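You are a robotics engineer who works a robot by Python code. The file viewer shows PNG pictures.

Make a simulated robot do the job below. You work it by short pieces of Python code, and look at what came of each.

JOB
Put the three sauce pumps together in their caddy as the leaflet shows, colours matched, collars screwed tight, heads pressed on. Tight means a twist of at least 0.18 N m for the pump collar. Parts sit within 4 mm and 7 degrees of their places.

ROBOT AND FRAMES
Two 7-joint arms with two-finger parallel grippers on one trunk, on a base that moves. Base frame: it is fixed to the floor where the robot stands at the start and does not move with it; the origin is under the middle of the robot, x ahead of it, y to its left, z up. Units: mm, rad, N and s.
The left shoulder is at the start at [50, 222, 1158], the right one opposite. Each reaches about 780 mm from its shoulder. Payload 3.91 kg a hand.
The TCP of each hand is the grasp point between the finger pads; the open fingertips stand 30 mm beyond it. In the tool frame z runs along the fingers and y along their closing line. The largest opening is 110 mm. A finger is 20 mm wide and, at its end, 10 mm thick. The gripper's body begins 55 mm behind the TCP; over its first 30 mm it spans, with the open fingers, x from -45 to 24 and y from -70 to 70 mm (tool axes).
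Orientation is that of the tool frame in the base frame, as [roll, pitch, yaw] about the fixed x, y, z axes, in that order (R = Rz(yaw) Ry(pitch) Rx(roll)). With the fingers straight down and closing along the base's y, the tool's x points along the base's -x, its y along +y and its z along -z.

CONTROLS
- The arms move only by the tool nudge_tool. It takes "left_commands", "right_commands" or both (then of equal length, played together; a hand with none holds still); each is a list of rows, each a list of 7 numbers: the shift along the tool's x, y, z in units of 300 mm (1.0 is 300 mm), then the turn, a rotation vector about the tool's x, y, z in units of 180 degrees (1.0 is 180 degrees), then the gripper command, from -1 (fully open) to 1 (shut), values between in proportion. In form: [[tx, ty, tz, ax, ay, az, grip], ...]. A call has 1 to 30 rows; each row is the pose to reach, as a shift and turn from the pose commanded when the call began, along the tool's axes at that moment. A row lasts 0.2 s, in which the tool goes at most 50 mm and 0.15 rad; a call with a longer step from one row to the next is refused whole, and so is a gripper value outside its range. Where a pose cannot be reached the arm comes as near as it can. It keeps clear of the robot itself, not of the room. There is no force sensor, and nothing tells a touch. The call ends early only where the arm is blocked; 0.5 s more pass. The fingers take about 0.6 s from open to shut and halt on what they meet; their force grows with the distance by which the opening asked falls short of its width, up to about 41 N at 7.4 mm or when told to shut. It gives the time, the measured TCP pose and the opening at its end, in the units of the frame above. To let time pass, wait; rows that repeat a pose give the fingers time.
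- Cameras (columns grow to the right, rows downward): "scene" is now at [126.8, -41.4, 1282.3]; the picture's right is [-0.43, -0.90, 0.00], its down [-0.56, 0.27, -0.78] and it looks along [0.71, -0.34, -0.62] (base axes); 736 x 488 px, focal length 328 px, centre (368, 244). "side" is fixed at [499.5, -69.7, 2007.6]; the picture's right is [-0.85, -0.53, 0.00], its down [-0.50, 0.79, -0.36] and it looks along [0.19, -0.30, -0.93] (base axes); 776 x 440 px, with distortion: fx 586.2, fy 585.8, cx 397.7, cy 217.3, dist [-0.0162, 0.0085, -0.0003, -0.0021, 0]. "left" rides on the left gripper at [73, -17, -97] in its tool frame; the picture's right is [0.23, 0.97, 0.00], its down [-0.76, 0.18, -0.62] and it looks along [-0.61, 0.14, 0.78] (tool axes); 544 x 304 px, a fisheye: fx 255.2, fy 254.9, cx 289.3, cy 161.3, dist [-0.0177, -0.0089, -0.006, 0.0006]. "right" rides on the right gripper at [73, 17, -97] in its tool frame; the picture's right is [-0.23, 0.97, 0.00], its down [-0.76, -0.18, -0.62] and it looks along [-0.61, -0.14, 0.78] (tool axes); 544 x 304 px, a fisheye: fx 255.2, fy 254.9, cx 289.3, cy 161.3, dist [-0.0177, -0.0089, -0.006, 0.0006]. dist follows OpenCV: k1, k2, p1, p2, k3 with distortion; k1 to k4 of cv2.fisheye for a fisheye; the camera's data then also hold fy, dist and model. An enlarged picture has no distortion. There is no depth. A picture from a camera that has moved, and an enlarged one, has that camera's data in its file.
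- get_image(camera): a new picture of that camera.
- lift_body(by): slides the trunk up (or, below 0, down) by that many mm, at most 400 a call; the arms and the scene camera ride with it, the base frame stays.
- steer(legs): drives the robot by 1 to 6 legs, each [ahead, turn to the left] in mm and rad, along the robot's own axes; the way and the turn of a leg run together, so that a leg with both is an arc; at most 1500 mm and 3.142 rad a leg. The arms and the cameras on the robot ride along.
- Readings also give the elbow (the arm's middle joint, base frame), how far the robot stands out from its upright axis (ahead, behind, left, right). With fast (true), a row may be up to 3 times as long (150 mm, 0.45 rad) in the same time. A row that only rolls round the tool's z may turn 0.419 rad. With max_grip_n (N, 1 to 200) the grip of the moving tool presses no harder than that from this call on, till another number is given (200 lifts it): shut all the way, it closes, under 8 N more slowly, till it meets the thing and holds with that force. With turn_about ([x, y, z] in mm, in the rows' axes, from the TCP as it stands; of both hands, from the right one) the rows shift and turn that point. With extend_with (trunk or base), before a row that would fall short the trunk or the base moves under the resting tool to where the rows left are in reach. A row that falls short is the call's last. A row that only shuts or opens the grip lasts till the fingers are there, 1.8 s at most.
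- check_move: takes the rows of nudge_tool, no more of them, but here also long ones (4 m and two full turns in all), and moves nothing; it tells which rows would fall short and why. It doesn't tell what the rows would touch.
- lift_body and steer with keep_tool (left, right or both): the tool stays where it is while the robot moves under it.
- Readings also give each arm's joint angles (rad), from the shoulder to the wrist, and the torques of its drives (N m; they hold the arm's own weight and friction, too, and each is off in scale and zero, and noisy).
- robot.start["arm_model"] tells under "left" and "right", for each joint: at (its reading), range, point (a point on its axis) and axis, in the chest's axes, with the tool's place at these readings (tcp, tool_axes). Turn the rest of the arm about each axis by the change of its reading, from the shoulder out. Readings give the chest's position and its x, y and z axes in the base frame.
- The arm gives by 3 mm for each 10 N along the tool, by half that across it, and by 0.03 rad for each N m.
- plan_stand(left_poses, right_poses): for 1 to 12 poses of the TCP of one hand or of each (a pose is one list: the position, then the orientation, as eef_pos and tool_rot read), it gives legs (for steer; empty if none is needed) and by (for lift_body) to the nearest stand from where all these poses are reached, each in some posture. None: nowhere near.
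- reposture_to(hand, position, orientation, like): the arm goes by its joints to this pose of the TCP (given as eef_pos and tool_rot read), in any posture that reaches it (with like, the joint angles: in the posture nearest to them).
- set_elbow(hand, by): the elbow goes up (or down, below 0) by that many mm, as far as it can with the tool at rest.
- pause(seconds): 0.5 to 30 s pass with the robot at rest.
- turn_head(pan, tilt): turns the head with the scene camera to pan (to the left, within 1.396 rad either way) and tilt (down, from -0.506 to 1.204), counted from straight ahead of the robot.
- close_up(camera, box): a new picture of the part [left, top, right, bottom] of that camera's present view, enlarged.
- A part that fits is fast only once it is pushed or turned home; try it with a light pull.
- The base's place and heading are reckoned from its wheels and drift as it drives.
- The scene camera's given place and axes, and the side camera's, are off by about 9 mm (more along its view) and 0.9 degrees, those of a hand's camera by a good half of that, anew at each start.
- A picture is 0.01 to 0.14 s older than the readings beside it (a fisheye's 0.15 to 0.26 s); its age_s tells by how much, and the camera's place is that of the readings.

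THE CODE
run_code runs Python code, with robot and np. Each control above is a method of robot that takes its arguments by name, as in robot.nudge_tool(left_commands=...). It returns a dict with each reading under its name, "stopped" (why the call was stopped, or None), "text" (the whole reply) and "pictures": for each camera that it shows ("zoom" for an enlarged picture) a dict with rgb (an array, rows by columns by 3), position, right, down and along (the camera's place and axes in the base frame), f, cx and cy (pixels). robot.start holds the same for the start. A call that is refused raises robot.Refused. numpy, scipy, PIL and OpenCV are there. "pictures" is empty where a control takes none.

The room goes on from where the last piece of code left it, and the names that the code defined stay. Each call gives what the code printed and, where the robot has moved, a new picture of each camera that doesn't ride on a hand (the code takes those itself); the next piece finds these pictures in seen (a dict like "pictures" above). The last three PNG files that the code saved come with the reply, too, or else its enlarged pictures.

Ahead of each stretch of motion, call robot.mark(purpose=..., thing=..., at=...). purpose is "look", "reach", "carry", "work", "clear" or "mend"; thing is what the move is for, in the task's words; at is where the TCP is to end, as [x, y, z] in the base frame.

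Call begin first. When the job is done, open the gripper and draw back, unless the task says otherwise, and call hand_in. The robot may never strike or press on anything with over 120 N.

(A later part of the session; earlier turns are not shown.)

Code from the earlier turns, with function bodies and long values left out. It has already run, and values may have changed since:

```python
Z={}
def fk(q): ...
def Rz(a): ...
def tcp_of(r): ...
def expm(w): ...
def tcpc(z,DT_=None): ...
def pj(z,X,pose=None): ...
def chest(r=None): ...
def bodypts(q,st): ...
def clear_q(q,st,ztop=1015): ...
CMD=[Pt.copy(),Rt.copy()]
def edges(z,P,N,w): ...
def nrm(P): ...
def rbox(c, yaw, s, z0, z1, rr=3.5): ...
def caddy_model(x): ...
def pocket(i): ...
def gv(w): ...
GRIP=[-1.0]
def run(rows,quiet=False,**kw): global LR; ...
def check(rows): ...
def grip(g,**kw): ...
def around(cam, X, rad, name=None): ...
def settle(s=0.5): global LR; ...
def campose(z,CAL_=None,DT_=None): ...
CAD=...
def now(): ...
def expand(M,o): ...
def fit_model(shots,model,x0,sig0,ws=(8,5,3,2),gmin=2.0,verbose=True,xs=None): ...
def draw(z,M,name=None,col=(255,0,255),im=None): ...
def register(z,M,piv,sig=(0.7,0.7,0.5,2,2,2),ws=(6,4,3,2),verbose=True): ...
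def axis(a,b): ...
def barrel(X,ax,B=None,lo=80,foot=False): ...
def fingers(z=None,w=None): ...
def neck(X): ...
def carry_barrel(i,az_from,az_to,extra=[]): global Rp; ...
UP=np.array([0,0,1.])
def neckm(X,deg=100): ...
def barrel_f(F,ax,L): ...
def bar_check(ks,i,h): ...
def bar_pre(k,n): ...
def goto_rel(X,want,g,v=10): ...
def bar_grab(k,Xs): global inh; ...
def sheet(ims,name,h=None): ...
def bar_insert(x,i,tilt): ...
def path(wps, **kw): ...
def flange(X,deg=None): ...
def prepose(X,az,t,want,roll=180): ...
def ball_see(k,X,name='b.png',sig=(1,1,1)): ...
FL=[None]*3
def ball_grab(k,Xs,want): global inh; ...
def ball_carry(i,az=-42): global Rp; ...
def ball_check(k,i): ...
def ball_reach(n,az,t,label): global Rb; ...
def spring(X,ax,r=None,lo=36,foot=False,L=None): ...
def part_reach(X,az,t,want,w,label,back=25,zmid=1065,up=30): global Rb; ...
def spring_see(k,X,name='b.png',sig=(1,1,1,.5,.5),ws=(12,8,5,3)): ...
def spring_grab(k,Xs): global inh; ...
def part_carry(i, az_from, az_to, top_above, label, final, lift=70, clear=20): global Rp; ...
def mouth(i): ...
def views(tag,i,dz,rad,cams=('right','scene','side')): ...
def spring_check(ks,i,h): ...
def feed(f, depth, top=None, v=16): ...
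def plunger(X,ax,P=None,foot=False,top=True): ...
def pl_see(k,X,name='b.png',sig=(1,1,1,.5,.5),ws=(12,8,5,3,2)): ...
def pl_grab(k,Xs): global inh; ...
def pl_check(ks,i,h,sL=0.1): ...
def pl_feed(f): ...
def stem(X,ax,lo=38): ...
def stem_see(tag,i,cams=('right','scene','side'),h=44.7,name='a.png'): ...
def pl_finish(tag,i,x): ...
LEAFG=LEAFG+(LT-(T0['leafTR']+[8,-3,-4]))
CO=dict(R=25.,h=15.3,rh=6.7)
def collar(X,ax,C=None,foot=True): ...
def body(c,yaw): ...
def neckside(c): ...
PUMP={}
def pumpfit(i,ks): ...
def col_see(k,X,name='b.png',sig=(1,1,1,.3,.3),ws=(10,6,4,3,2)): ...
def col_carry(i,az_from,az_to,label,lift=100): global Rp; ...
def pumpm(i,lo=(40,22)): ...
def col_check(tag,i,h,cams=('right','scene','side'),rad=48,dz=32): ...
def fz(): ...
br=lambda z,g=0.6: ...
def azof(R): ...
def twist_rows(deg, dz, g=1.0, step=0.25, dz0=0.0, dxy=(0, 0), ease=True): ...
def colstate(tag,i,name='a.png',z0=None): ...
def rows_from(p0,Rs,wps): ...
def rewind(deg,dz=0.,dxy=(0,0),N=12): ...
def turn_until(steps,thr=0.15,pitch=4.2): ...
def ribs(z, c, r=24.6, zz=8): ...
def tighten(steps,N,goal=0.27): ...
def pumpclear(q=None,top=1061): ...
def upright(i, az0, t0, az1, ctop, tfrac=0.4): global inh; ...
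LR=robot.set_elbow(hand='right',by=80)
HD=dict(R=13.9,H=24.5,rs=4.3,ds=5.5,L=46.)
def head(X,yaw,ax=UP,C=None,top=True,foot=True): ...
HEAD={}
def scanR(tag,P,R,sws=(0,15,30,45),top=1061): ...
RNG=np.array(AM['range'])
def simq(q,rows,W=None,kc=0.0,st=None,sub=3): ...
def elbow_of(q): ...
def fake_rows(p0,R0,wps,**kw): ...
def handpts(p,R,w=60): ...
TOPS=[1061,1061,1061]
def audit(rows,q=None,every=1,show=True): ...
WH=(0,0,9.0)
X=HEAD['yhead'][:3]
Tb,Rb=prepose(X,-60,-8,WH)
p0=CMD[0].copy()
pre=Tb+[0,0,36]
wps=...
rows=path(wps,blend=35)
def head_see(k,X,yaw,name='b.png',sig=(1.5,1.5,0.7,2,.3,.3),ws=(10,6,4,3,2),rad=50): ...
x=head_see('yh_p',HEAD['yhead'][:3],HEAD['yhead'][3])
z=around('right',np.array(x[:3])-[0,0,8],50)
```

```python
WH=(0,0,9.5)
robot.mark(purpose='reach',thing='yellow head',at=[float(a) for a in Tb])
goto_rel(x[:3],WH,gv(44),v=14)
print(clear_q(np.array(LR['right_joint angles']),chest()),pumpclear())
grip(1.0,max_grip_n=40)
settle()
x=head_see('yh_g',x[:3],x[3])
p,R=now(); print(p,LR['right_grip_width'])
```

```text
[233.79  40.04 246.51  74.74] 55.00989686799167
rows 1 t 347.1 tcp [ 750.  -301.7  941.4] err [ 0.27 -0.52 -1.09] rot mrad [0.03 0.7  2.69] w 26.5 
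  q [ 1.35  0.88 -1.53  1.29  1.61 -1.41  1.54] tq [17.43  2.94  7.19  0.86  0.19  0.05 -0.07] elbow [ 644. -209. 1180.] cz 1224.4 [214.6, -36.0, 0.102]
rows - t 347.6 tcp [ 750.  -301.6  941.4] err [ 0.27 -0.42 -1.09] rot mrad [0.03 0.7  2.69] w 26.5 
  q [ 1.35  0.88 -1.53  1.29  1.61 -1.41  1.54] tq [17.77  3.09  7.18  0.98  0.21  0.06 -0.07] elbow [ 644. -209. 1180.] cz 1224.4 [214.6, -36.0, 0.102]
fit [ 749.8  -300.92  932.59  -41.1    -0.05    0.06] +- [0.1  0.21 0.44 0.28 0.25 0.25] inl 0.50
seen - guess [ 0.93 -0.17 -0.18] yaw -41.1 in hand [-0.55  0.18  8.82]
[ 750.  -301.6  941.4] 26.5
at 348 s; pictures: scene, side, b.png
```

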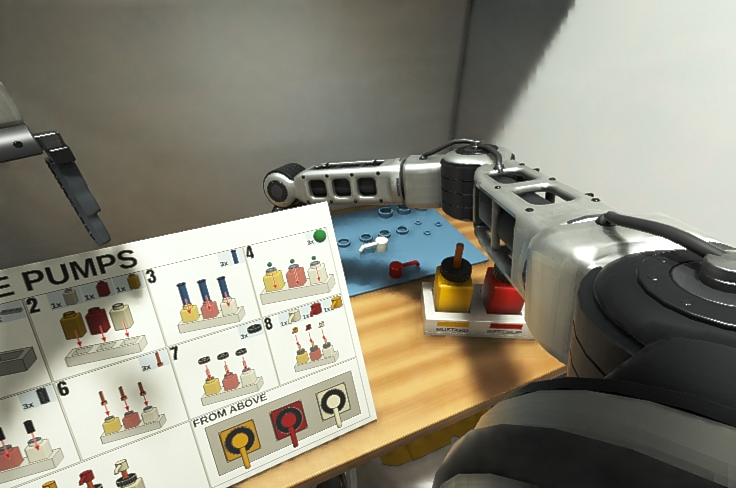

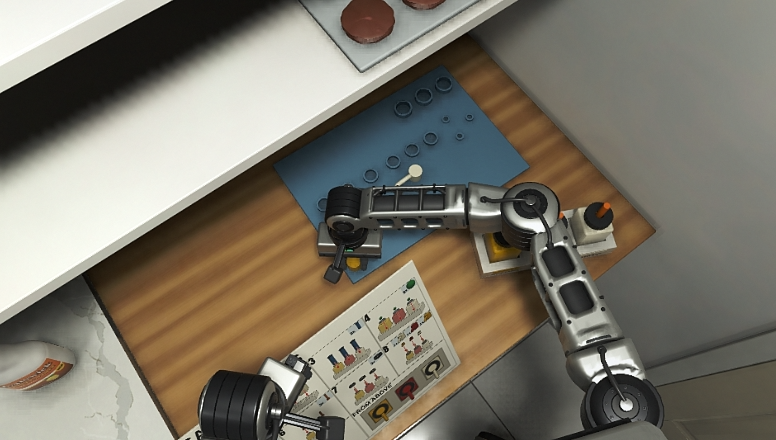

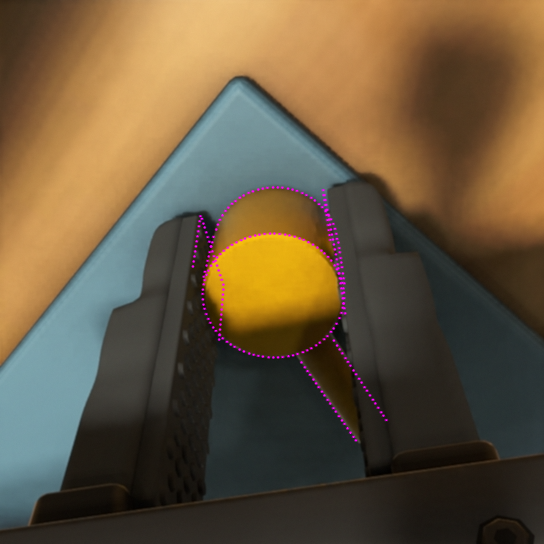

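```python
inh=np.array([-0.55,0.1,8.85]); hy=-40.9
def colside(c,z,ax=UP): 
    X=np.r_[c,z]; return [('arc',X,ax,CO['R']-0.4,-1,75),('cyl',X-ax*1.5,X-ax*(CO['h']-1.5),CO['R']),('arc',X-ax*CO['h'],ax,CO['R']-0.2,1,75)]
def pumpfit2(i,ks,free_b=1.0):
    P=PUMP[i]
    mod=lambda x:body(x[:2],x[2])+colside(x[:2],x[3])+stem(x[4:7],axis(x[7],x[8]),lo=34)
    x=fit_model([Z[k] for k in ks],mod,[*P['b'],P['yaw'],1019.5,*P['b'],1060.2,0,0],[free_b,free_b,1.5,1,1.2,1.2,.4,1,1],ws=(6,4,3,2),verbose=False)
    P.update(b=x[:2],yaw=x[2],cz=x[3],s=x[4:7],ax=axis(x[7],x[8])); print(i,'body-pocket',x[:2]-pocket(i)[:2],'yaw %.2f'%(x[2]-CAD[2]),'collar z %.2f'%x[3],'stem-body',x[4:6]-x[:2],x[6],x[7:])
    return [draw(Z[k],mod(x),im=br(Z[k],0.8)) for k in ks]
def regcad(k):
    z=Z[k]; register(z,caddy_model(CAD),np.r_[CAD[:2],CAD[3]],sig=(1.5,1.5,1.5,.5,.5,.5),ws=(6,4,3,2))
for c in ('scene','side'):
    Z['w'+c]=around(c,FL[1]+[0,0,-30],150); regcad('w'+c)
    Z['m0'+c]=around(c,FL[0]+[0,0,-5],70); Z['m0'+c]['corr']=Z['w'+c]['corr']; Z['m0'+c]['piv']=Z['w'+c]['piv']
sheet(pumpfit2(0,['m0scene','m0side']),'a.png',560)
rot=CAD[2]+90-hy; Rp=Rz(np.radians(rot))@CMD[1]
tp=PUMP[0]['s']+[0,0,HD['H']+5]-Rp@inh; p0=CMD[0].copy()
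def Rpart(a): return Rz(np.radians(rot*a))@CMD[1]
wps=[(p0+[0,-4,45],CMD[1],1.0,30),(np.array([752,-365,1040.]),Rpart(0.2),1.0),(np.array([700,-450,1105.]),Rpart(0.5),1.0),(np.array([600,-475,1125.]),Rpart(0.8),1.0),(tp+[0,0,28],Rp,1.0),(tp,Rp,1.0,12)]
rows=path(wps,blend=25,amax=12); print(len(rows)); qe=audit(rows)
```

```text
scene registered [-0.04 -0.1   0.21  0.01  0.   -0.01]
side registered [ 0.21 -0.19  0.55 -0.01  0.01  0.01]
0 body-pocket [ 0.1  -0.11] yaw -1.86 collar z 1019.03 stem-body [ 0.18 -0.46] 1060.0629345983145 [-0.07 -0.1 ]
29
0 [ 750. -302.  950.] az -60 wall 232 leaf 40 handleaf 124 shelf 244 pump 58 m 0.58 elb z 1182 [ 1.36  0.89 -1.52  1.3   1.61 -1.42  1.55]
1 [ 750. -303.  968.] az -60 wall 229 leaf 42 handleaf 115 shelf 238 pump 64 m 0.54 elb z 1190 [ 1.39  0.9  -1.51  1.31  1.62 -1.46  1.55]
2 [ 750. -309.  987.] az -59 wall 225 leaf 47 handleaf 107 shelf 231 pump 71 m 0.50 elb z 1197 [ 1.43  0.91 -1.5   1.32  1.64 -1.51  1.53]
3 [ 750. -319. 1000.] az -52 wall 224 leaf 49 handleaf 112 shelf 224 pump 76 m 0.45 elb z 1202 [ 1.45  0.92 -1.5   1.3   1.64 -1.55  1.38]
4 [ 751. -332. 1011.] az -44 wall 222 leaf 44 handleaf 122 shelf 214 pump 81 m 0.41 elb z 1207 [ 1.47  0.93 -1.5   1.27  1.65 -1.6   1.22]
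5 [ 751. -345. 1022.] az -37 wall 221 leaf 42 handleaf 130 shelf 202 pump 85 m 0.37 elb z 1211 [ 1.5   0.93 -1.49  1.24  1.65 -1.64  1.06]
6 [ 751. -358. 1033.] az -29 wall 219 leaf 42 handleaf 135 shelf 192 pump 90 m 0.33 elb z 1216 [ 1.52  0.94 -1.49  1.22  1.64 -1.68  0.91]
7 [ 747. -370. 1044.] az -22 wall 214 leaf 42 handleaf 133 shelf 181 pump 94 m 0.29 elb z 1220 [ 1.54  0.96 -1.49  1.22  1.63 -1.72  0.76]
8 [ 742. -382. 1053.] az -15 wall 207 leaf 45 handleaf 121 shelf 172 pump 99 m 0.26 elb z 1224 [ 1.56  0.98 -1.49  1.23  1.62 -1.75  0.62]
9 [ 734. -394. 1062.] az -7 wall 199 leaf 56 handleaf 110 shelf 163 pump 104 m 0.23 elb z 1227 [ 1.58  1.01 -1.49  1.26  1.61 -1.78  0.48]
10 [ 727. -406. 1072.] az 0 wall 190 leaf 73 handleaf 99 shelf 153 pump 109 m 0.20 elb z 1231 [ 1.6   1.05 -1.49  1.28  1.6  -1.8   0.34]
11 [ 719. -418. 1081.] az 8 wall 182 leaf 93 handleaf 91 shelf 144 pump 110 m 0.18 elb z 1234 [ 1.62  1.08 -1.49  1.3   1.59 -1.83  0.2 ]
12 [ 712. -430. 1090.] az 15 wall 174 leaf 90 handleaf 89 shelf 135 pump 112 m 0.15 elb z 1236 [ 1.64  1.11 -1.49  1.32  1.57 -1.86  0.06]
13 [ 704. -441. 1098.] az 23 wall 165 leaf 88 handleaf 93 shelf 126 pump 113 m 0.13 elb z 1239 [ 1.66  1.15 -1.49  1.35  1.56 -1.88 -0.08]
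14 [ 693. -449. 1105.] az 30 wall 155 leaf 86 handleaf 95 shelf 120 pump 114 m 0.11 elb z 1239 [ 1.67  1.19 -1.49  1.4   1.55 -1.89 -0.21]
15 [ 681. -455. 1109.] az 37 wall 144 leaf 83 handleaf 89 shelf 116 pump 115 m 0.10 elb z 1239 [ 1.68  1.23 -1.48  1.47  1.54 -1.9  -0.32]
16 [ 667. -458. 1112.] az 45 wall 132 leaf 81 handleaf 79 shelf 113 pump 117 m 0.10 elb z 1239 [ 1.69  1.29 -1.48  1.54  1.54 -1.91 -0.43]
17 [ 653. -462. 1114.] az 52 wall 121 leaf 84 handleaf 79 shelf 110 pump 120 m 0.09 elb z 1238 [ 1.7   1.34 -1.47  1.61  1.54 -1.91 -0.55]
18 [ 638. -465. 1117.] az 59 wall 110 leaf 91 handleaf 88 shelf 108 pump 118 m 0.09 elb z 1237 [ 1.71  1.39 -1.47  1.68  1.53 -1.92 -0.66]
19 [ 624. -469. 1120.] az 67 wall 100 leaf 100 handleaf 104 shelf 105 pump 117 m 0.08 elb z 1235 [ 1.72  1.44 -1.46  1.74  1.53 -1.92 -0.79]
20 [ 610. -472. 1123.] az 74 wall 91 leaf 112 handleaf 118 shelf 105 pump 117 m 0.08 elb z 1233 [ 1.73  1.5  -1.45  1.81  1.54 -1.93 -0.91]
21 [ 595. -474. 1124.] az 82 wall 82 leaf 123 handleaf 125 shelf 108 pump 119 m 0.08 elb z 1231 [ 1.74  1.55 -1.44  1.87  1.54 -1.93 -1.03]
22 [ 580. -474. 1125.] az 89 wall 73 leaf 118 handleaf 124 shelf 113 pump 122 m 0.08 elb z 1229 [ 1.75  1.61 -1.43  1.94  1.55 -1.92 -1.15]
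23 [ 565. -474. 1126.] az 97 wall 65 leaf 115 handleaf 115 shelf 120 pump 127 m 0.09 elb z 1226 [ 1.75  1.67 -1.43  2.    1.55 -1.92 -1.27]
24 [ 549. -473. 1126.] az 104 wall 59 leaf 114 handleaf 109 shelf 128 pump 133 m 0.09 elb z 1222 [ 1.76  1.73 -1.42  2.06  1.57 -1.91 -1.4 ]
25 [ 535. -473. 1126.] az 111 wall 53 leaf 115 handleaf 109 shelf 138 pump 140 m 0.10 elb z 1219 [ 1.77  1.78 -1.41  2.12  1.58 -1.91 -1.53]
26 [ 528. -473. 1117.] az 114 wall 49 leaf 115 handleaf 111 shelf 149 pump 146 m 0.13 elb z 1217 [ 1.77  1.82 -1.43  2.15  1.57 -1.87 -1.59]
27 [ 527. -473. 1105.] az 114 wall 48 leaf 113 handleaf 110 shelf 159 pump 148 m 0.17 elb z 1216 [ 1.75  1.84 -1.46  2.16  1.55 -1.83 -1.59]
28 [ 527. -473. 1099.] az 114 wall 48 leaf 112 handleaf 109 shelf 164 pump 150 m 0.20 elb z 1216 [ 1.74  1.84 -1.48  2.17  1.54 -1.81 -1.59]
min: wall 48 leaf 40 handleaf 79 shelf 105 pump 58 m 0.08
at 348 s; pictures: a.png
```

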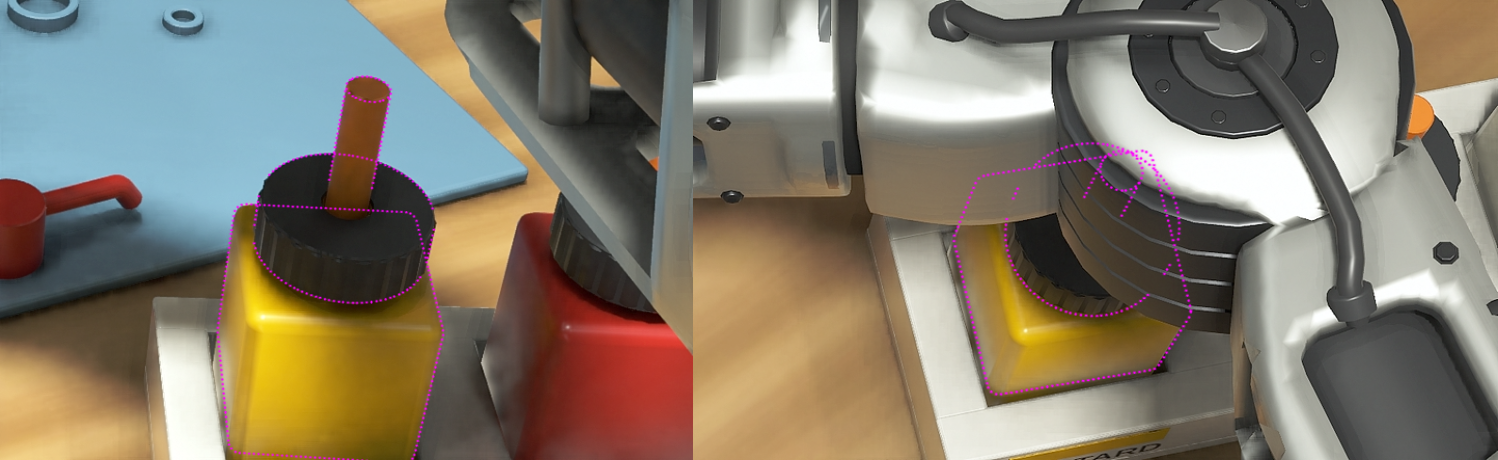

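```python
wps=[(p0+[0,-4,40],CMD[1],1.0,30),(np.array([758,-385,1030.]),Rpart(0.2),1.0),(np.array([695,-460,1090.]),Rpart(0.5),1.0),(np.array([600,-478,1114.]),Rpart(0.8),1.0),(tp+[0,0,18],Rp,1.0),(tp,Rp,1.0,10)]
rows=path(wps,blend=18,amax=12); print(len(rows)); qe=audit(rows,show=False)
print([ (r[0]-tp).round(1) for r in rows[-7:]])
assert 'every row' in check(rows)
robot.mark(purpose='carry',thing='yellow head',at=[float(a) for a in tp-[0,0,25]])
run(rows); settle()
def head_check(tag,i,rad=52,cams=('right','scene','side'),sigz=1.0):
    P=PUMP[i]; ks=[]; M=body(P['b'],P['yaw'])+colside(P['b'],P['cz'])
    for c in cams:
        k=c[:2]+tag; Z[k]=around(c,FL[i]+[0,0,32 if c!='right' else 35],rad if c!='right' else 48)
        register(Z[k],M,FL[i],sig=(1.5,1.5,0.7,1,1,1),ws=(12,8,5,3,2) if c=='right' else (6,4,2)); ks.append(k)
    p,R=now(); g=p+R@inh+Z[ks[0]]['corr'][:3]
    mod=lambda x:head(x[:3],x[3],axis(x[4],x[5]))
    x=fit_model([Z[k] for k in ks[:2]],mod,[*g,CAD[2]+90,0,0],[1.5,1.5,sigz,2,.7,.7],ws=(8,5,3,2))
    bot=x[:3]-axis(x[4],x[5])*HD['H']
    print('head bottom - stem top',bot-P['s'],'by hand',g-[0,0,HD['H']]-P['s'],'lean',x[4:],'spout off %.1f'%(x[3]-CAD[2]-90))
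    sheet([draw(Z[k],mod(x),im=draw(Z[k],M+stem(P['s'],P['ax'],lo=34),col=(0,255,255),im=br(Z[k],0.8))) for k in ks],'a.png',544); return x
x=head_check('yh',0)
```

```text
29
min: wall 48 leaf 40 handleaf 83 shelf 116 pump 57 m 0.12
[array([59. , -4.4, 15.8]), array([44.1, -3.3, 16.4]), array([29.1, -2.2, 17. ]), array([14.2, -1.1, 17.5]), array([ 1.6, -0.1, 15.5]), array([0. , 0. , 6.2]), array([0., 0., 0.])]
rows 29 t 353.7 tcp [ 527.6 -471.6 1098.6] err [ 0.18  0.91 -0.  ] rot mrad [-1.99 -1.35 -0.23] w 26.5 
  q [ 1.7   1.85 -1.45  2.17  1.54 -1.79 -1.59] tq [ 3.65 -0.16  6.76  0.05 -0.28  0.12 -0.04] elbow [ 451. -402. 1221.] cz 1228.0 [214.6, -36.0, 0.102]
rows - t 354.2 tcp [ 527.5 -471.5 1098.8] err [0.08 1.01 0.2 ] rot mrad [-1.99 -1.35 -0.23] w 26.5 
  q [ 1.7   1.85 -1.45  2.17  1.54 -1.79 -1.59] tq [ 4.22 -1.34  6.76 -0.44 -0.23  0.04 -0.06] elbow [ 451. -402. 1221.] cz 1228.0 [214.6, -36.0, 0.102]
right registered [-1.06  1.35 -0.55  0.16  0.09 -0.08]
scene registered [ 0.25 -0.55 -0.53  0.06  0.   -0.07]
side registered [-0.17 -0.23  0.02 -0.01  0.    0.08]
fit [ 526.76 -471.19 1090.33  133.8    -0.5     0.35] +- [0.08 0.08 0.09 0.2  0.33 0.28] inl 0.37
head bottom - stem top [-0.64  1.83  5.57] by hand [-0.96  2.34  4.65] lean [-0.5   0.35] spout off 0.3
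at 354 s; pictures: scene, side, a.png
```

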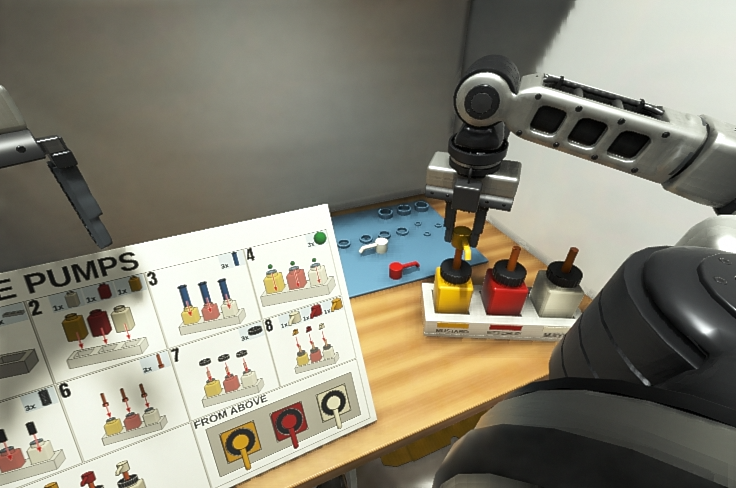

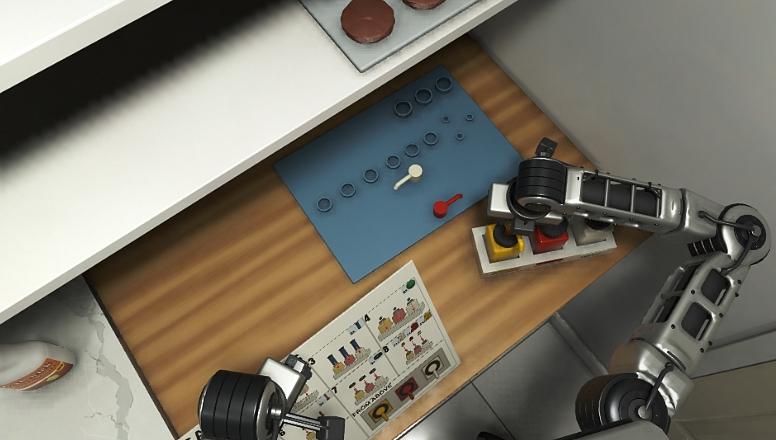

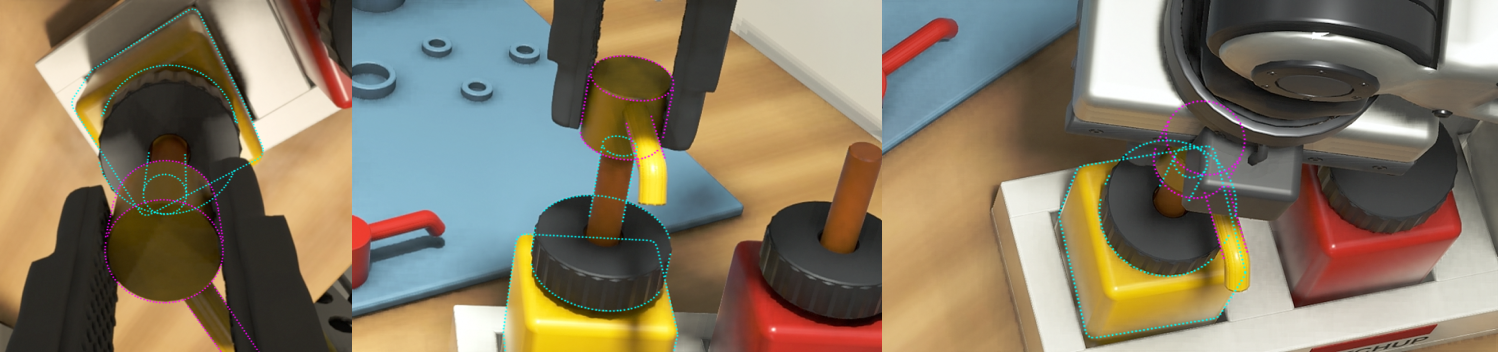

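```python
def stemfit(i,ks,hi=(14,8,18)):
    P=PUMP[i]
    mod=lambda x:[('cyl',np.r_[x[:2],P['s'][2]]-axis(x[2],x[3])*12,np.r_[x[:2],P['s'][2]]-axis(x[2],x[3])*38,6.0),('arc',np.r_[x[4:6],P['cz']],UP,CO['rh'],1,90)]
    x=fit_model([Z[k] for k in ks],mod,[*P['s'][:2],0,0,*P['b']],[.8,.8,.5,.5,.5,.5],ws=(5,3,2))
    print('stem now - before',x[:2]-P['s'][:2],x[2:4],'hole - body',x[4:6]-P['b']); return x,mod
xs,mod=stemfit(0,['riyh','scyh','siyh'])
def crop(k,X,r,Ms,g=0.7,size=640):
    z=Z[k]; im=br(z,g); c=pj(z,X)[0]; s=z['f']*r/np.linalg.norm(X-campose(z)[0])
    import cv2
    im=np.array(im); f=size/(2*s); A=np.array([[f,0,size/2-f*c[0]],[0,f,size/2-f*c[1]]]); out=cv2.warpAffine(im,A,(size,size),flags=cv2.INTER_CUBIC)
    for M,col in Ms:
        for ty,Xs in expand(M,campose(z)[0]):
            if ty!='curve': continue
            for q in (pj(z,Xs)@A[:,:2].T+A[:,2])[::2]: cv2.circle(out,(int(round(q[0])),int(round(q[1]))),1,col,-1)
    return out
Mh=head(x[:3],x[3],axis(x[4],x[5]))
sheet([crop(k,PUMP[0]['s']-[0,0,12],36,[(Mh,(255,0,255)),(mod(xs)+colside(PUMP[0]['b'],PUMP[0]['cz']),(0,255,255))]) for k in ('riyh','scyh','siyh')],'a.png',640)
```

```text
fit [ 527.5  -472.82    0.     -0.08  527.61 -472.71] +- [0.25 0.39 0.4  0.47 0.13 0.16] inl 0.41
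stem now - before [-0.11  0.36] [ 0.   -0.08] hole - body [0.18 0.01]
at 354 s; pictures: a.png
```

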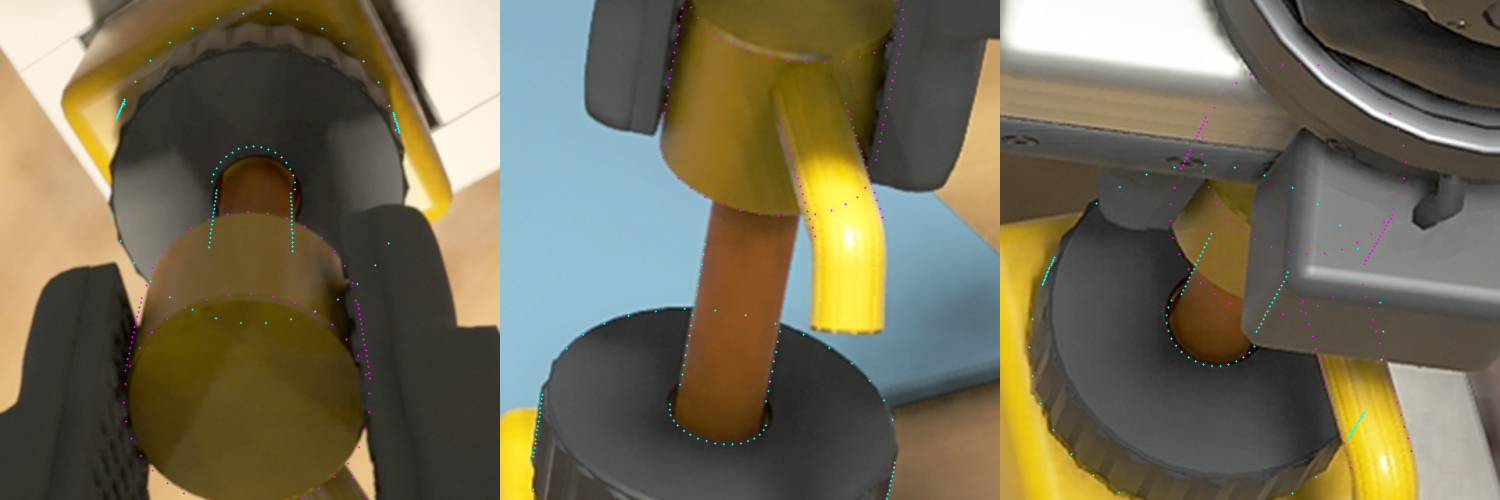

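```python
def score(z,M):
    po=campose(z); tot=0; n=0
    for ty,X in expand(M,po[0]):
        if ty!='curve': continue
        P=pj(z,X,po); d,g=edges(z,P,nrm(P),2); tot+=(np.minimum(g/8,1)*(g>2)*(np.abs(d)<1)).sum(); n+=len(P)
    return tot/n
def pumpM(i,z=None,stemlo=(16,38)):
    P=PUMP[i]; X=np.r_[P['b'],P['cz']]
    return colside(P['b'],P['cz'])+[('arc',X,UP,CO['rh'],1,100),('cyl',P['s']-P['ax']*stemlo[0],P['s']-P['ax']*stemlo[1],6.0)]
def register_ms(z,M,piv,sig=(1.5,1.5,0.7,1,1,1),ws=(5,3,2),span=1.5):
    z.pop('corr',None); z['piv']=np.array(piv,float); Me=expand(M,campose(z)[0]); res=[]
    def mod(x): return [(t,(X-z['piv']-x[:3])@expm(x[3:]/1000)+z['piv']) for t,X in Me]
    for dx in(-span,0,span):
        for dy in(-span,0,span):
            x=fit_model([z],mod,np.zeros(6),sig,ws=ws,verbose=False,xs=[dx,dy,0,0,0,0]); res.append((score(z,mod(x)),x))
    res.sort(key=lambda r:-r[0]); z['corr']=res[0][1]
    print(z['cam'],'registered',res[0][1][:3],'score %.2f'%res[0][0],'others',[(round(s,2),x[:3].round(1).tolist()) for s,x in res[1:] if np.linalg.norm(x[:3]-res[0][1][:3])>0.4][:3])
register_ms(Z['riyh'],pumpM(0),FL[0])
mod=lambda x:head(x[:3],x[3],axis(x[4],x[5]))
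p,R=now(); g=p+R@inh+Z['riyh']['corr'][:3]
x=fit_model([Z[k] for k in ('riyh','scyh','siyh')],mod,[*g,CAD[2]+90,0,0],[1.5,1.5,1,2,.7,.7],ws=(6,4,3,2)); bot=x[:3]-axis(x[4],x[5])*HD['H']
print('head bottom - stem top',bot-PUMP[0]['s'],'by hand',g-[0,0,HD['H']]-PUMP[0]['s'])
sheet([crop(k,PUMP[0]['s']-[0,0,12],36,[(mod(x),(255,0,255)),(pumpM(0),(0,255,255))]) for k in ('riyh','scyh','siyh')],'a.png',640)
```

```text
right registered [ 0.01 -0.29 -0.19] score 0.40 others [(np.float64(0.28), [0.4, -0.9, -0.0]), (np.float64(0.22), [-0.9, -0.2, 0.1]), (np.float64(0.21), [0.6, -0.4, 0.3])]
fit [ 527.56 -472.39 1089.54  133.53    0.15    0.31] +- [0.08 0.08 0.09 0.19 0.31 0.3 ] inl 0.32
head bottom - stem top [-0.12  0.66  4.78] by hand [0.1  0.71 5.01]
at 354 s; pictures: a.png
```

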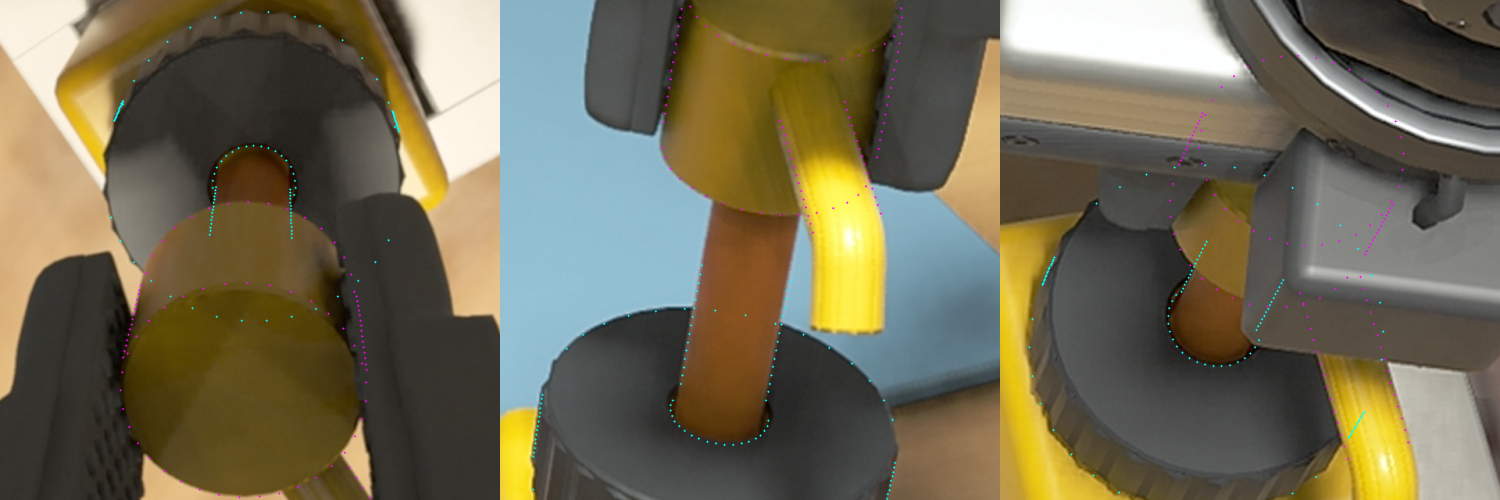

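```python
def fz(r=None):
    r=LR if r is None else r; q=np.array(r['right_joint angles']); p,Rq,pts,axs=fk(q); J=np.cross(axs,p-pts)[:,2]/1000
    return J,np.array(r['right_joint torques'])
J0,T0=fz(); print(J0,T0)
def press_to(z,n=2,quiet=False,dxy=(0,0)):
    # head bottom commanded to z
    zc=(CMD[0]+CMD[1]@inh)[2]-HD['H']; p0=CMD[0].copy()
    run([(p0+[dxy[0]*min(1,2*(j+1)/n),dxy[1]*min(1,2*(j+1)/n),(z-zc)*(j+1)/n],CMD[1],GRIP[0]) for j in range(n)],quiet=True)
    p,R=tcp_of(LR); J,T=fz(); w=np.array([1,1,1,1,0,0,0.]); F=-((T-T0)*J*w).sum()/((J*J*w).sum())
    print('cmd bottom %.1f'%z,'bottom by hand %.1f'%((p+R@inh)[2]-HD['H']),'give',(p-CMD[0]).round(1),'F by torques %.1f'%F,T,'w',LR['right_grip_width'],'cz',LR['chest position'][2])
robot.mark(purpose='work',thing='yellow head',at=[float(CMD[0][0]),float(CMD[0][1]),1070.0])
press_to(1052,n=4,dxy=(0.1,-0.4))
settle()
def head_look(tag,i,zt=None):
    P=PUMP[i]; k='sc'+tag; Z[k]=around('scene',FL[i]+[0,0,28],52); register(Z[k],body(P['b'],P['yaw'])+colside(P['b'],P['cz']),FL[i],sig=(1.5,1.5,0.7,1,1,1),ws=(6,4,2),verbose=False)
    p,R=now(); g=p+R@inh if zt is None else np.r_[P['s'][:2],zt]; mod=lambda x:head(x[:3],x[3],axis(x[4],x[5]))
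    x=fit_model([Z[k]],mod,[*P['s'][:2],g[2],CAD[2]+90,0,0],[.5,.5,3,2,.7,.7],ws=(12,8,5,3,2),verbose=False)
    print('scene: head top %.1f bottom %.1f'%(x[2],x[2]-HD['H']),'xy',x[:2]-P['s'][:2],'spout off %.1f'%(x[3]-CAD[2]-90),'lean',x[4:],'by hand top %.1f'%(p+R@inh)[2],'reg',Z[k]['corr'][:3])
    Z['ri'+tag]=around('right',np.r_[P['s'][:2],g[2]-15],48); p,R=tcpc(Z['ri'+tag])
    xh=fit_model([Z['ri'+tag]],mod,[*(p+R@inh),CAD[2]+90,0,0],[1,1,2,2,.7,.7],ws=(8,5,3,2),verbose=False); print('in hand',R.T@(xh[:3]-p))
    sheet([draw(Z['ri'+tag],mod(xh),im=br(Z['ri'+tag],0.8)),draw(Z[k],mod(x),im=br(Z[k],0.8))],'a.png',544); return x
x=head_look('y1',0)
```

```text
[ 0.22 -0.03  0.28 -0.02 -0.03  0.   -0.  ] [ 4.22 -1.34  6.76 -0.44 -0.23  0.04 -0.06]
cmd bottom 1052.0 bottom by hand 1055.7 give [-1.3 -0.5  3.7] F by torques 6.8 [ 2.31 -0.55  5.24 -0.5  -0.18  0.15 -0.09] w 26.5 cz 1228.1
rows - t 355.8 tcp [ 526.2 -473.4 1089.1] err [-1.32 -0.49  3.56] rot mrad [-1.51 -2.42 -0.07] w 26.5 
  q [ 1.68  1.86 -1.48  2.18  1.52 -1.75 -1.59] tq [ 2.57 -0.41  5.35 -0.24 -0.22  0.13 -0.07] elbow [ 447. -404. 1221.] cz 1228.0 [214.6, -36.0, 0.102]
scene: head top 1078.3 bottom 1053.6 xy [0.55 0.33] spout off -0.5 lean [-0.61  0.23] by hand top 1080.3 reg [ 0.09 -0.46 -0.33]
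in hand [-1.09  0.06  9.68]
at 356 s; pictures: scene, side, a.png
```

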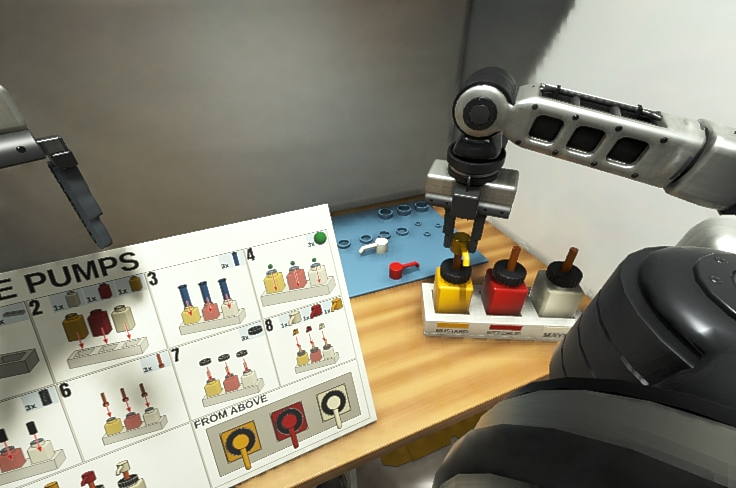

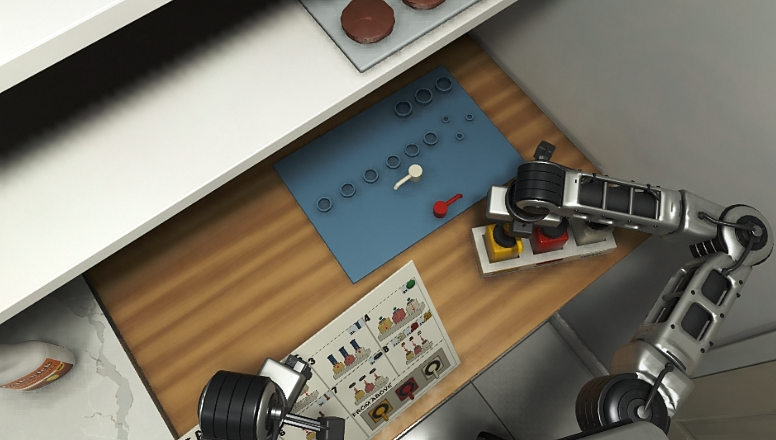

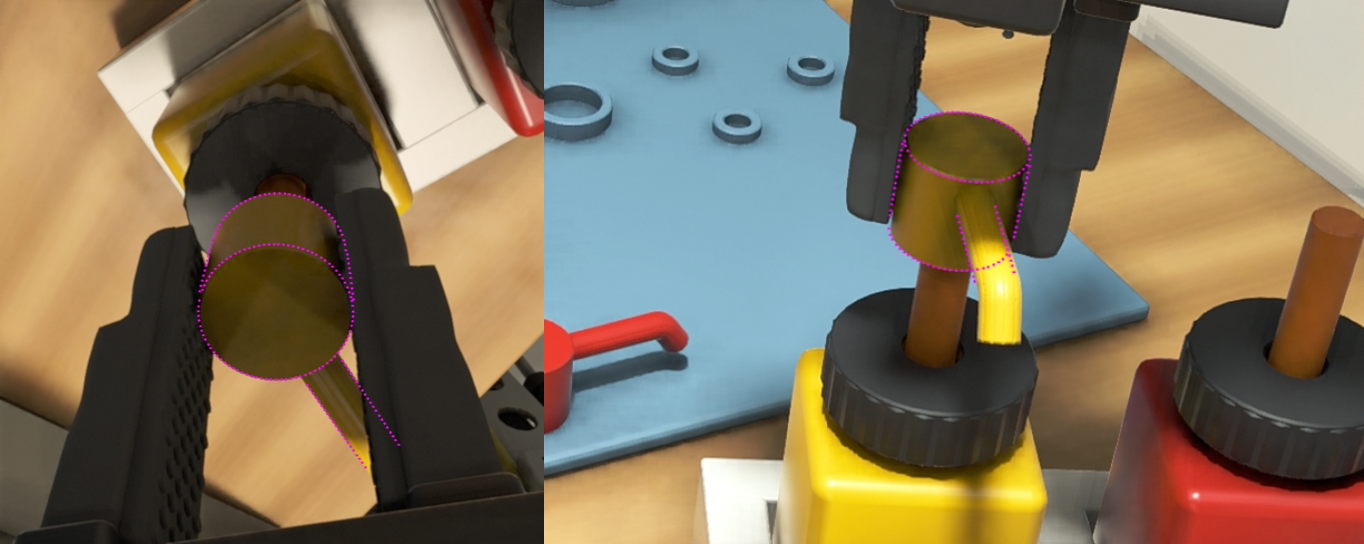

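```python
for z_ in (1046,1040,1034):
    press_to(z_,n=2)
    p,R=tcp_of(LR)
    if (p-CMD[0])[2]>8: break
settle()
x=head_look('y2',0)
```

```text
cmd bottom 1046.0 bottom by hand 1051.6 give [0.4 0.9 5.6] F by torques 12.9 [ 0.87  0.57  3.72 -0.06 -0.12  0.22 -0.07] w 26.5 cz 1228.8
cmd bottom 1040.0 bottom by hand 1047.7 give [0.4 0.7 7.7] F by torques 27.0 [-2.54  0.79  0.03  0.55  0.27  0.29 -0.03] w 26.5 cz 1228.9
cmd bottom 1034.0 bottom by hand 1047.1 give [ 0.8  1.4 13.1] F by torques 41.8 [-5.7   0.6  -4.22  0.93  0.9   0.45 -0.03] w 26.5 cz 1229.0
rows - t 358.4 tcp [ 528.3 -471.5 1080.6] err [ 0.78  1.41 13.06] rot mrad [ -6.45 -13.34  -0.9 ] w 26.5 
  q [ 1.66  1.87 -1.49  2.19  1.49 -1.71 -1.59] tq [-4.81  0.16 -3.95  0.56  1.01  0.29 -0.06] elbow [ 446. -404. 1223.] cz 1228.8 [214.6, -36.0, 0.102]
scene: head top 1070.8 bottom 1046.1 xy [0.76 0.42] spout off -0.6 lean [-0.71  0.35] by hand top 1071.8 reg [-0.62  0.09 -0.35]
in hand [-0.86  0.04  9.54]
at 358 s; pictures: scene, side, a.png
```

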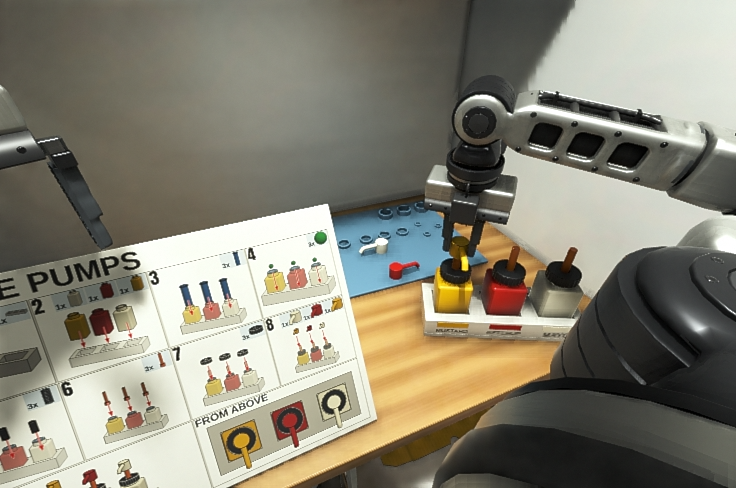

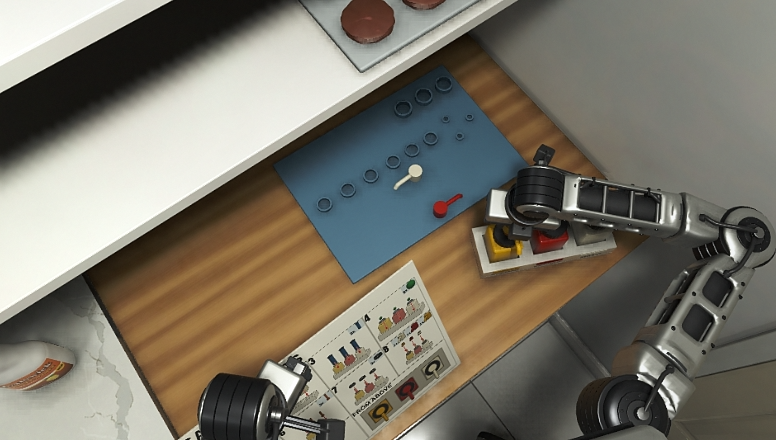

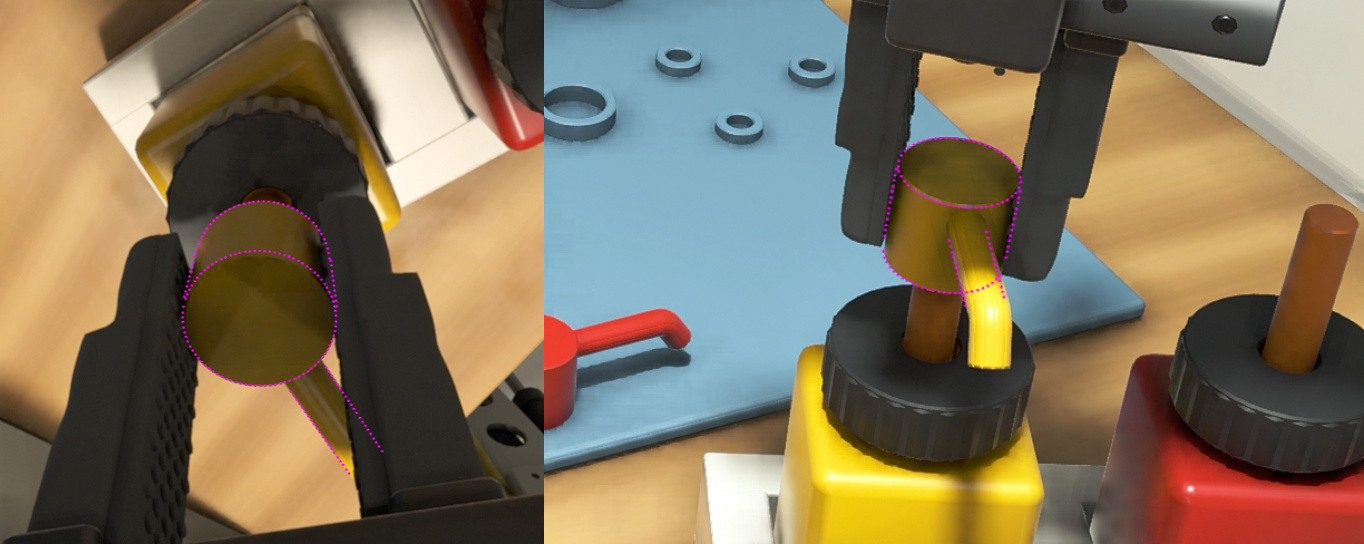

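```python
press_to(1047,n=3)
settle(); J,T=fz(); w=np.array([1,1,1,1,0,0,0.]); print('F',-((T-T0)*J*w).sum()/((J*J*w).sum()))
x=head_look('y3',0)
```

```text
cmd bottom 1047.0 bottom by hand 1048.8 give [0.4 0.3 1.8] F by torques 2.8 [ 3.01  0.57  6.59 -0.4  -0.36  0.14 -0.09] w 26.5 cz 1227.6
rows - t 359.9 tcp [ 527.9 -472.7 1082.3] err [0.38 0.21 1.76] rot mrad [-0.17 -0.52  0.77] w 26.5 
  q [ 1.66  1.87 -1.48  2.18  1.51 -1.72 -1.59] tq [ 3.66  0.54  6.8  -0.24 -0.31  0.04 -0.07] elbow [ 447. -406. 1222.] cz 1227.8 [214.6, -36.0, 0.102]
F 1.2139048069378342
scene: head top 1072.1 bottom 1047.4 xy [-0.12 -0.04] spout off -0.3 lean [-0.32  0.3 ] by hand top 1073.5 reg [ 0.3  -0.78 -0.53]
in hand [-1.04  0.08  9.62]
at 360 s; pictures: scene, side, a.png
```

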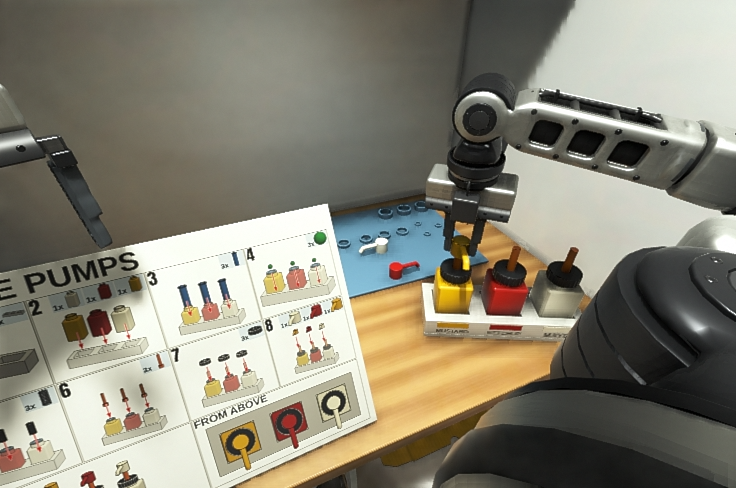

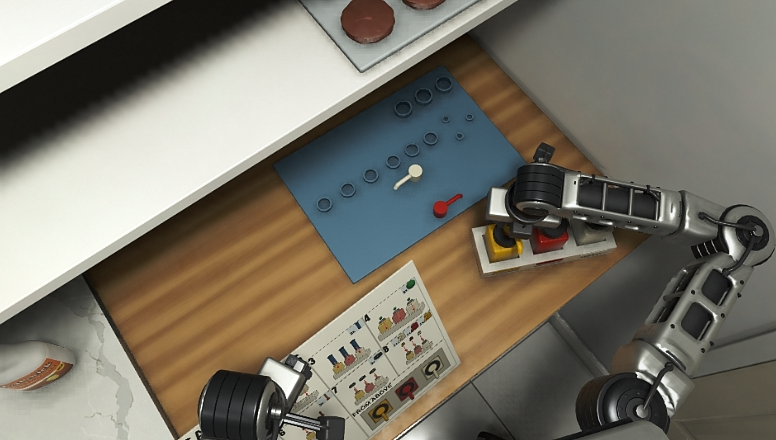

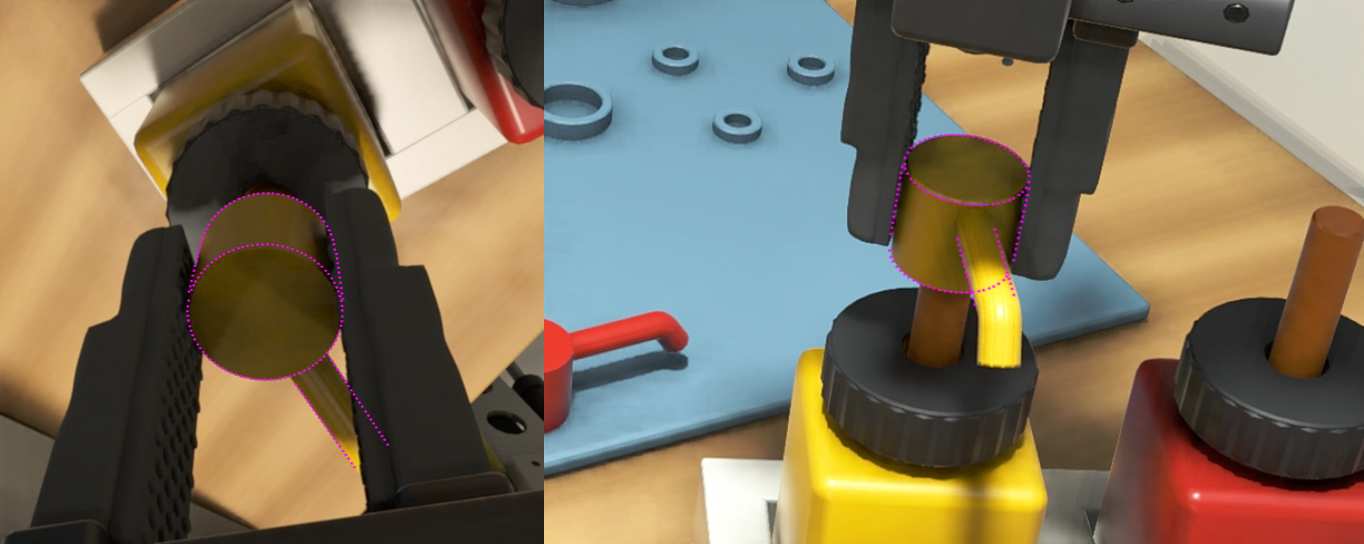

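```python
def lifted(tag,i):
    P=PUMP[i]; k='sc'+tag; Z[k]=around('scene',FL[i]+[0,0,-10],110)
    register(Z[k],caddy_model(CAD),np.r_[CAD[:2],CAD[3]],sig=(1.5,1.5,1.5,.5,.5,.5),ws=(6,4,3,2),verbose=False)
    def mod(x): return [('hull',rbox(x[:2],np.radians(P['yaw']),55.2,942,997.4+x[2]))]+colside(x[:2],P['cz']+x[2])
    best=None
    for z0 in (0,3,6,9):
        x=fit_model([Z[k]],mod,[*P['b'],0],[.4,.4,6],ws=(5,3,2),verbose=False,xs=[*P['b'],z0]); s=score(Z[k],mod(x))
        if best is None or s>best[0]: best=(s,x)
    x=best[1]; print('bottle lifted by %.1f'%x[2],x[:2]-P['b'],'score %.2f'%best[0])
    draw(Z[k],colside(P['b'],P['cz']),'b.png',im=br(Z[k],0.8)); return x[2]
print('before',lifted('y3',0))
robot.mark(purpose='work',thing='yellow head',at=[float(a) for a in CMD[0]+[0,0,9]])
press_to(1056,n=3)
settle(); lifted('y4',0)
x=head_look('y4',0)
```

```text
bottle lifted by 0.1 [0.02 0.08] score 0.77
before 0.06394384099538543
cmd bottom 1056.0 bottom by hand 1057.9 give [1.1 0.4 1.9] F by torques -1.0 [ 4.38 -1.01  7.16  0.04 -0.32  0.   -0.04] w 26.5 cz 1227.8
rows - t 361.4 tcp [ 528.7 -472.4 1091.3] err [1.18 0.51 1.76] rot mrad [ 0.81 -0.28 -0.21] w 26.5 
  q [ 1.66  1.85 -1.45  2.18  1.52 -1.75 -1.59] tq [ 3.45 -0.79  6.79 -0.24 -0.31  0.14 -0.08] elbow [ 448. -405. 1224.] cz 1227.8 [214.6, -36.0, 0.102]
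bottle lifted by 0.2 [0.03 0.11] score 0.66
scene: head top 1081.0 bottom 1056.3 xy [0.38 0.25] spout off -0.0 lean [-0.55  0.32] by hand top 1082.5 reg [ 0.15 -0.66 -0.3 ]
in hand [-1.09  0.11  9.65]
at 361 s; pictures: scene, side, b.png, a.png
```

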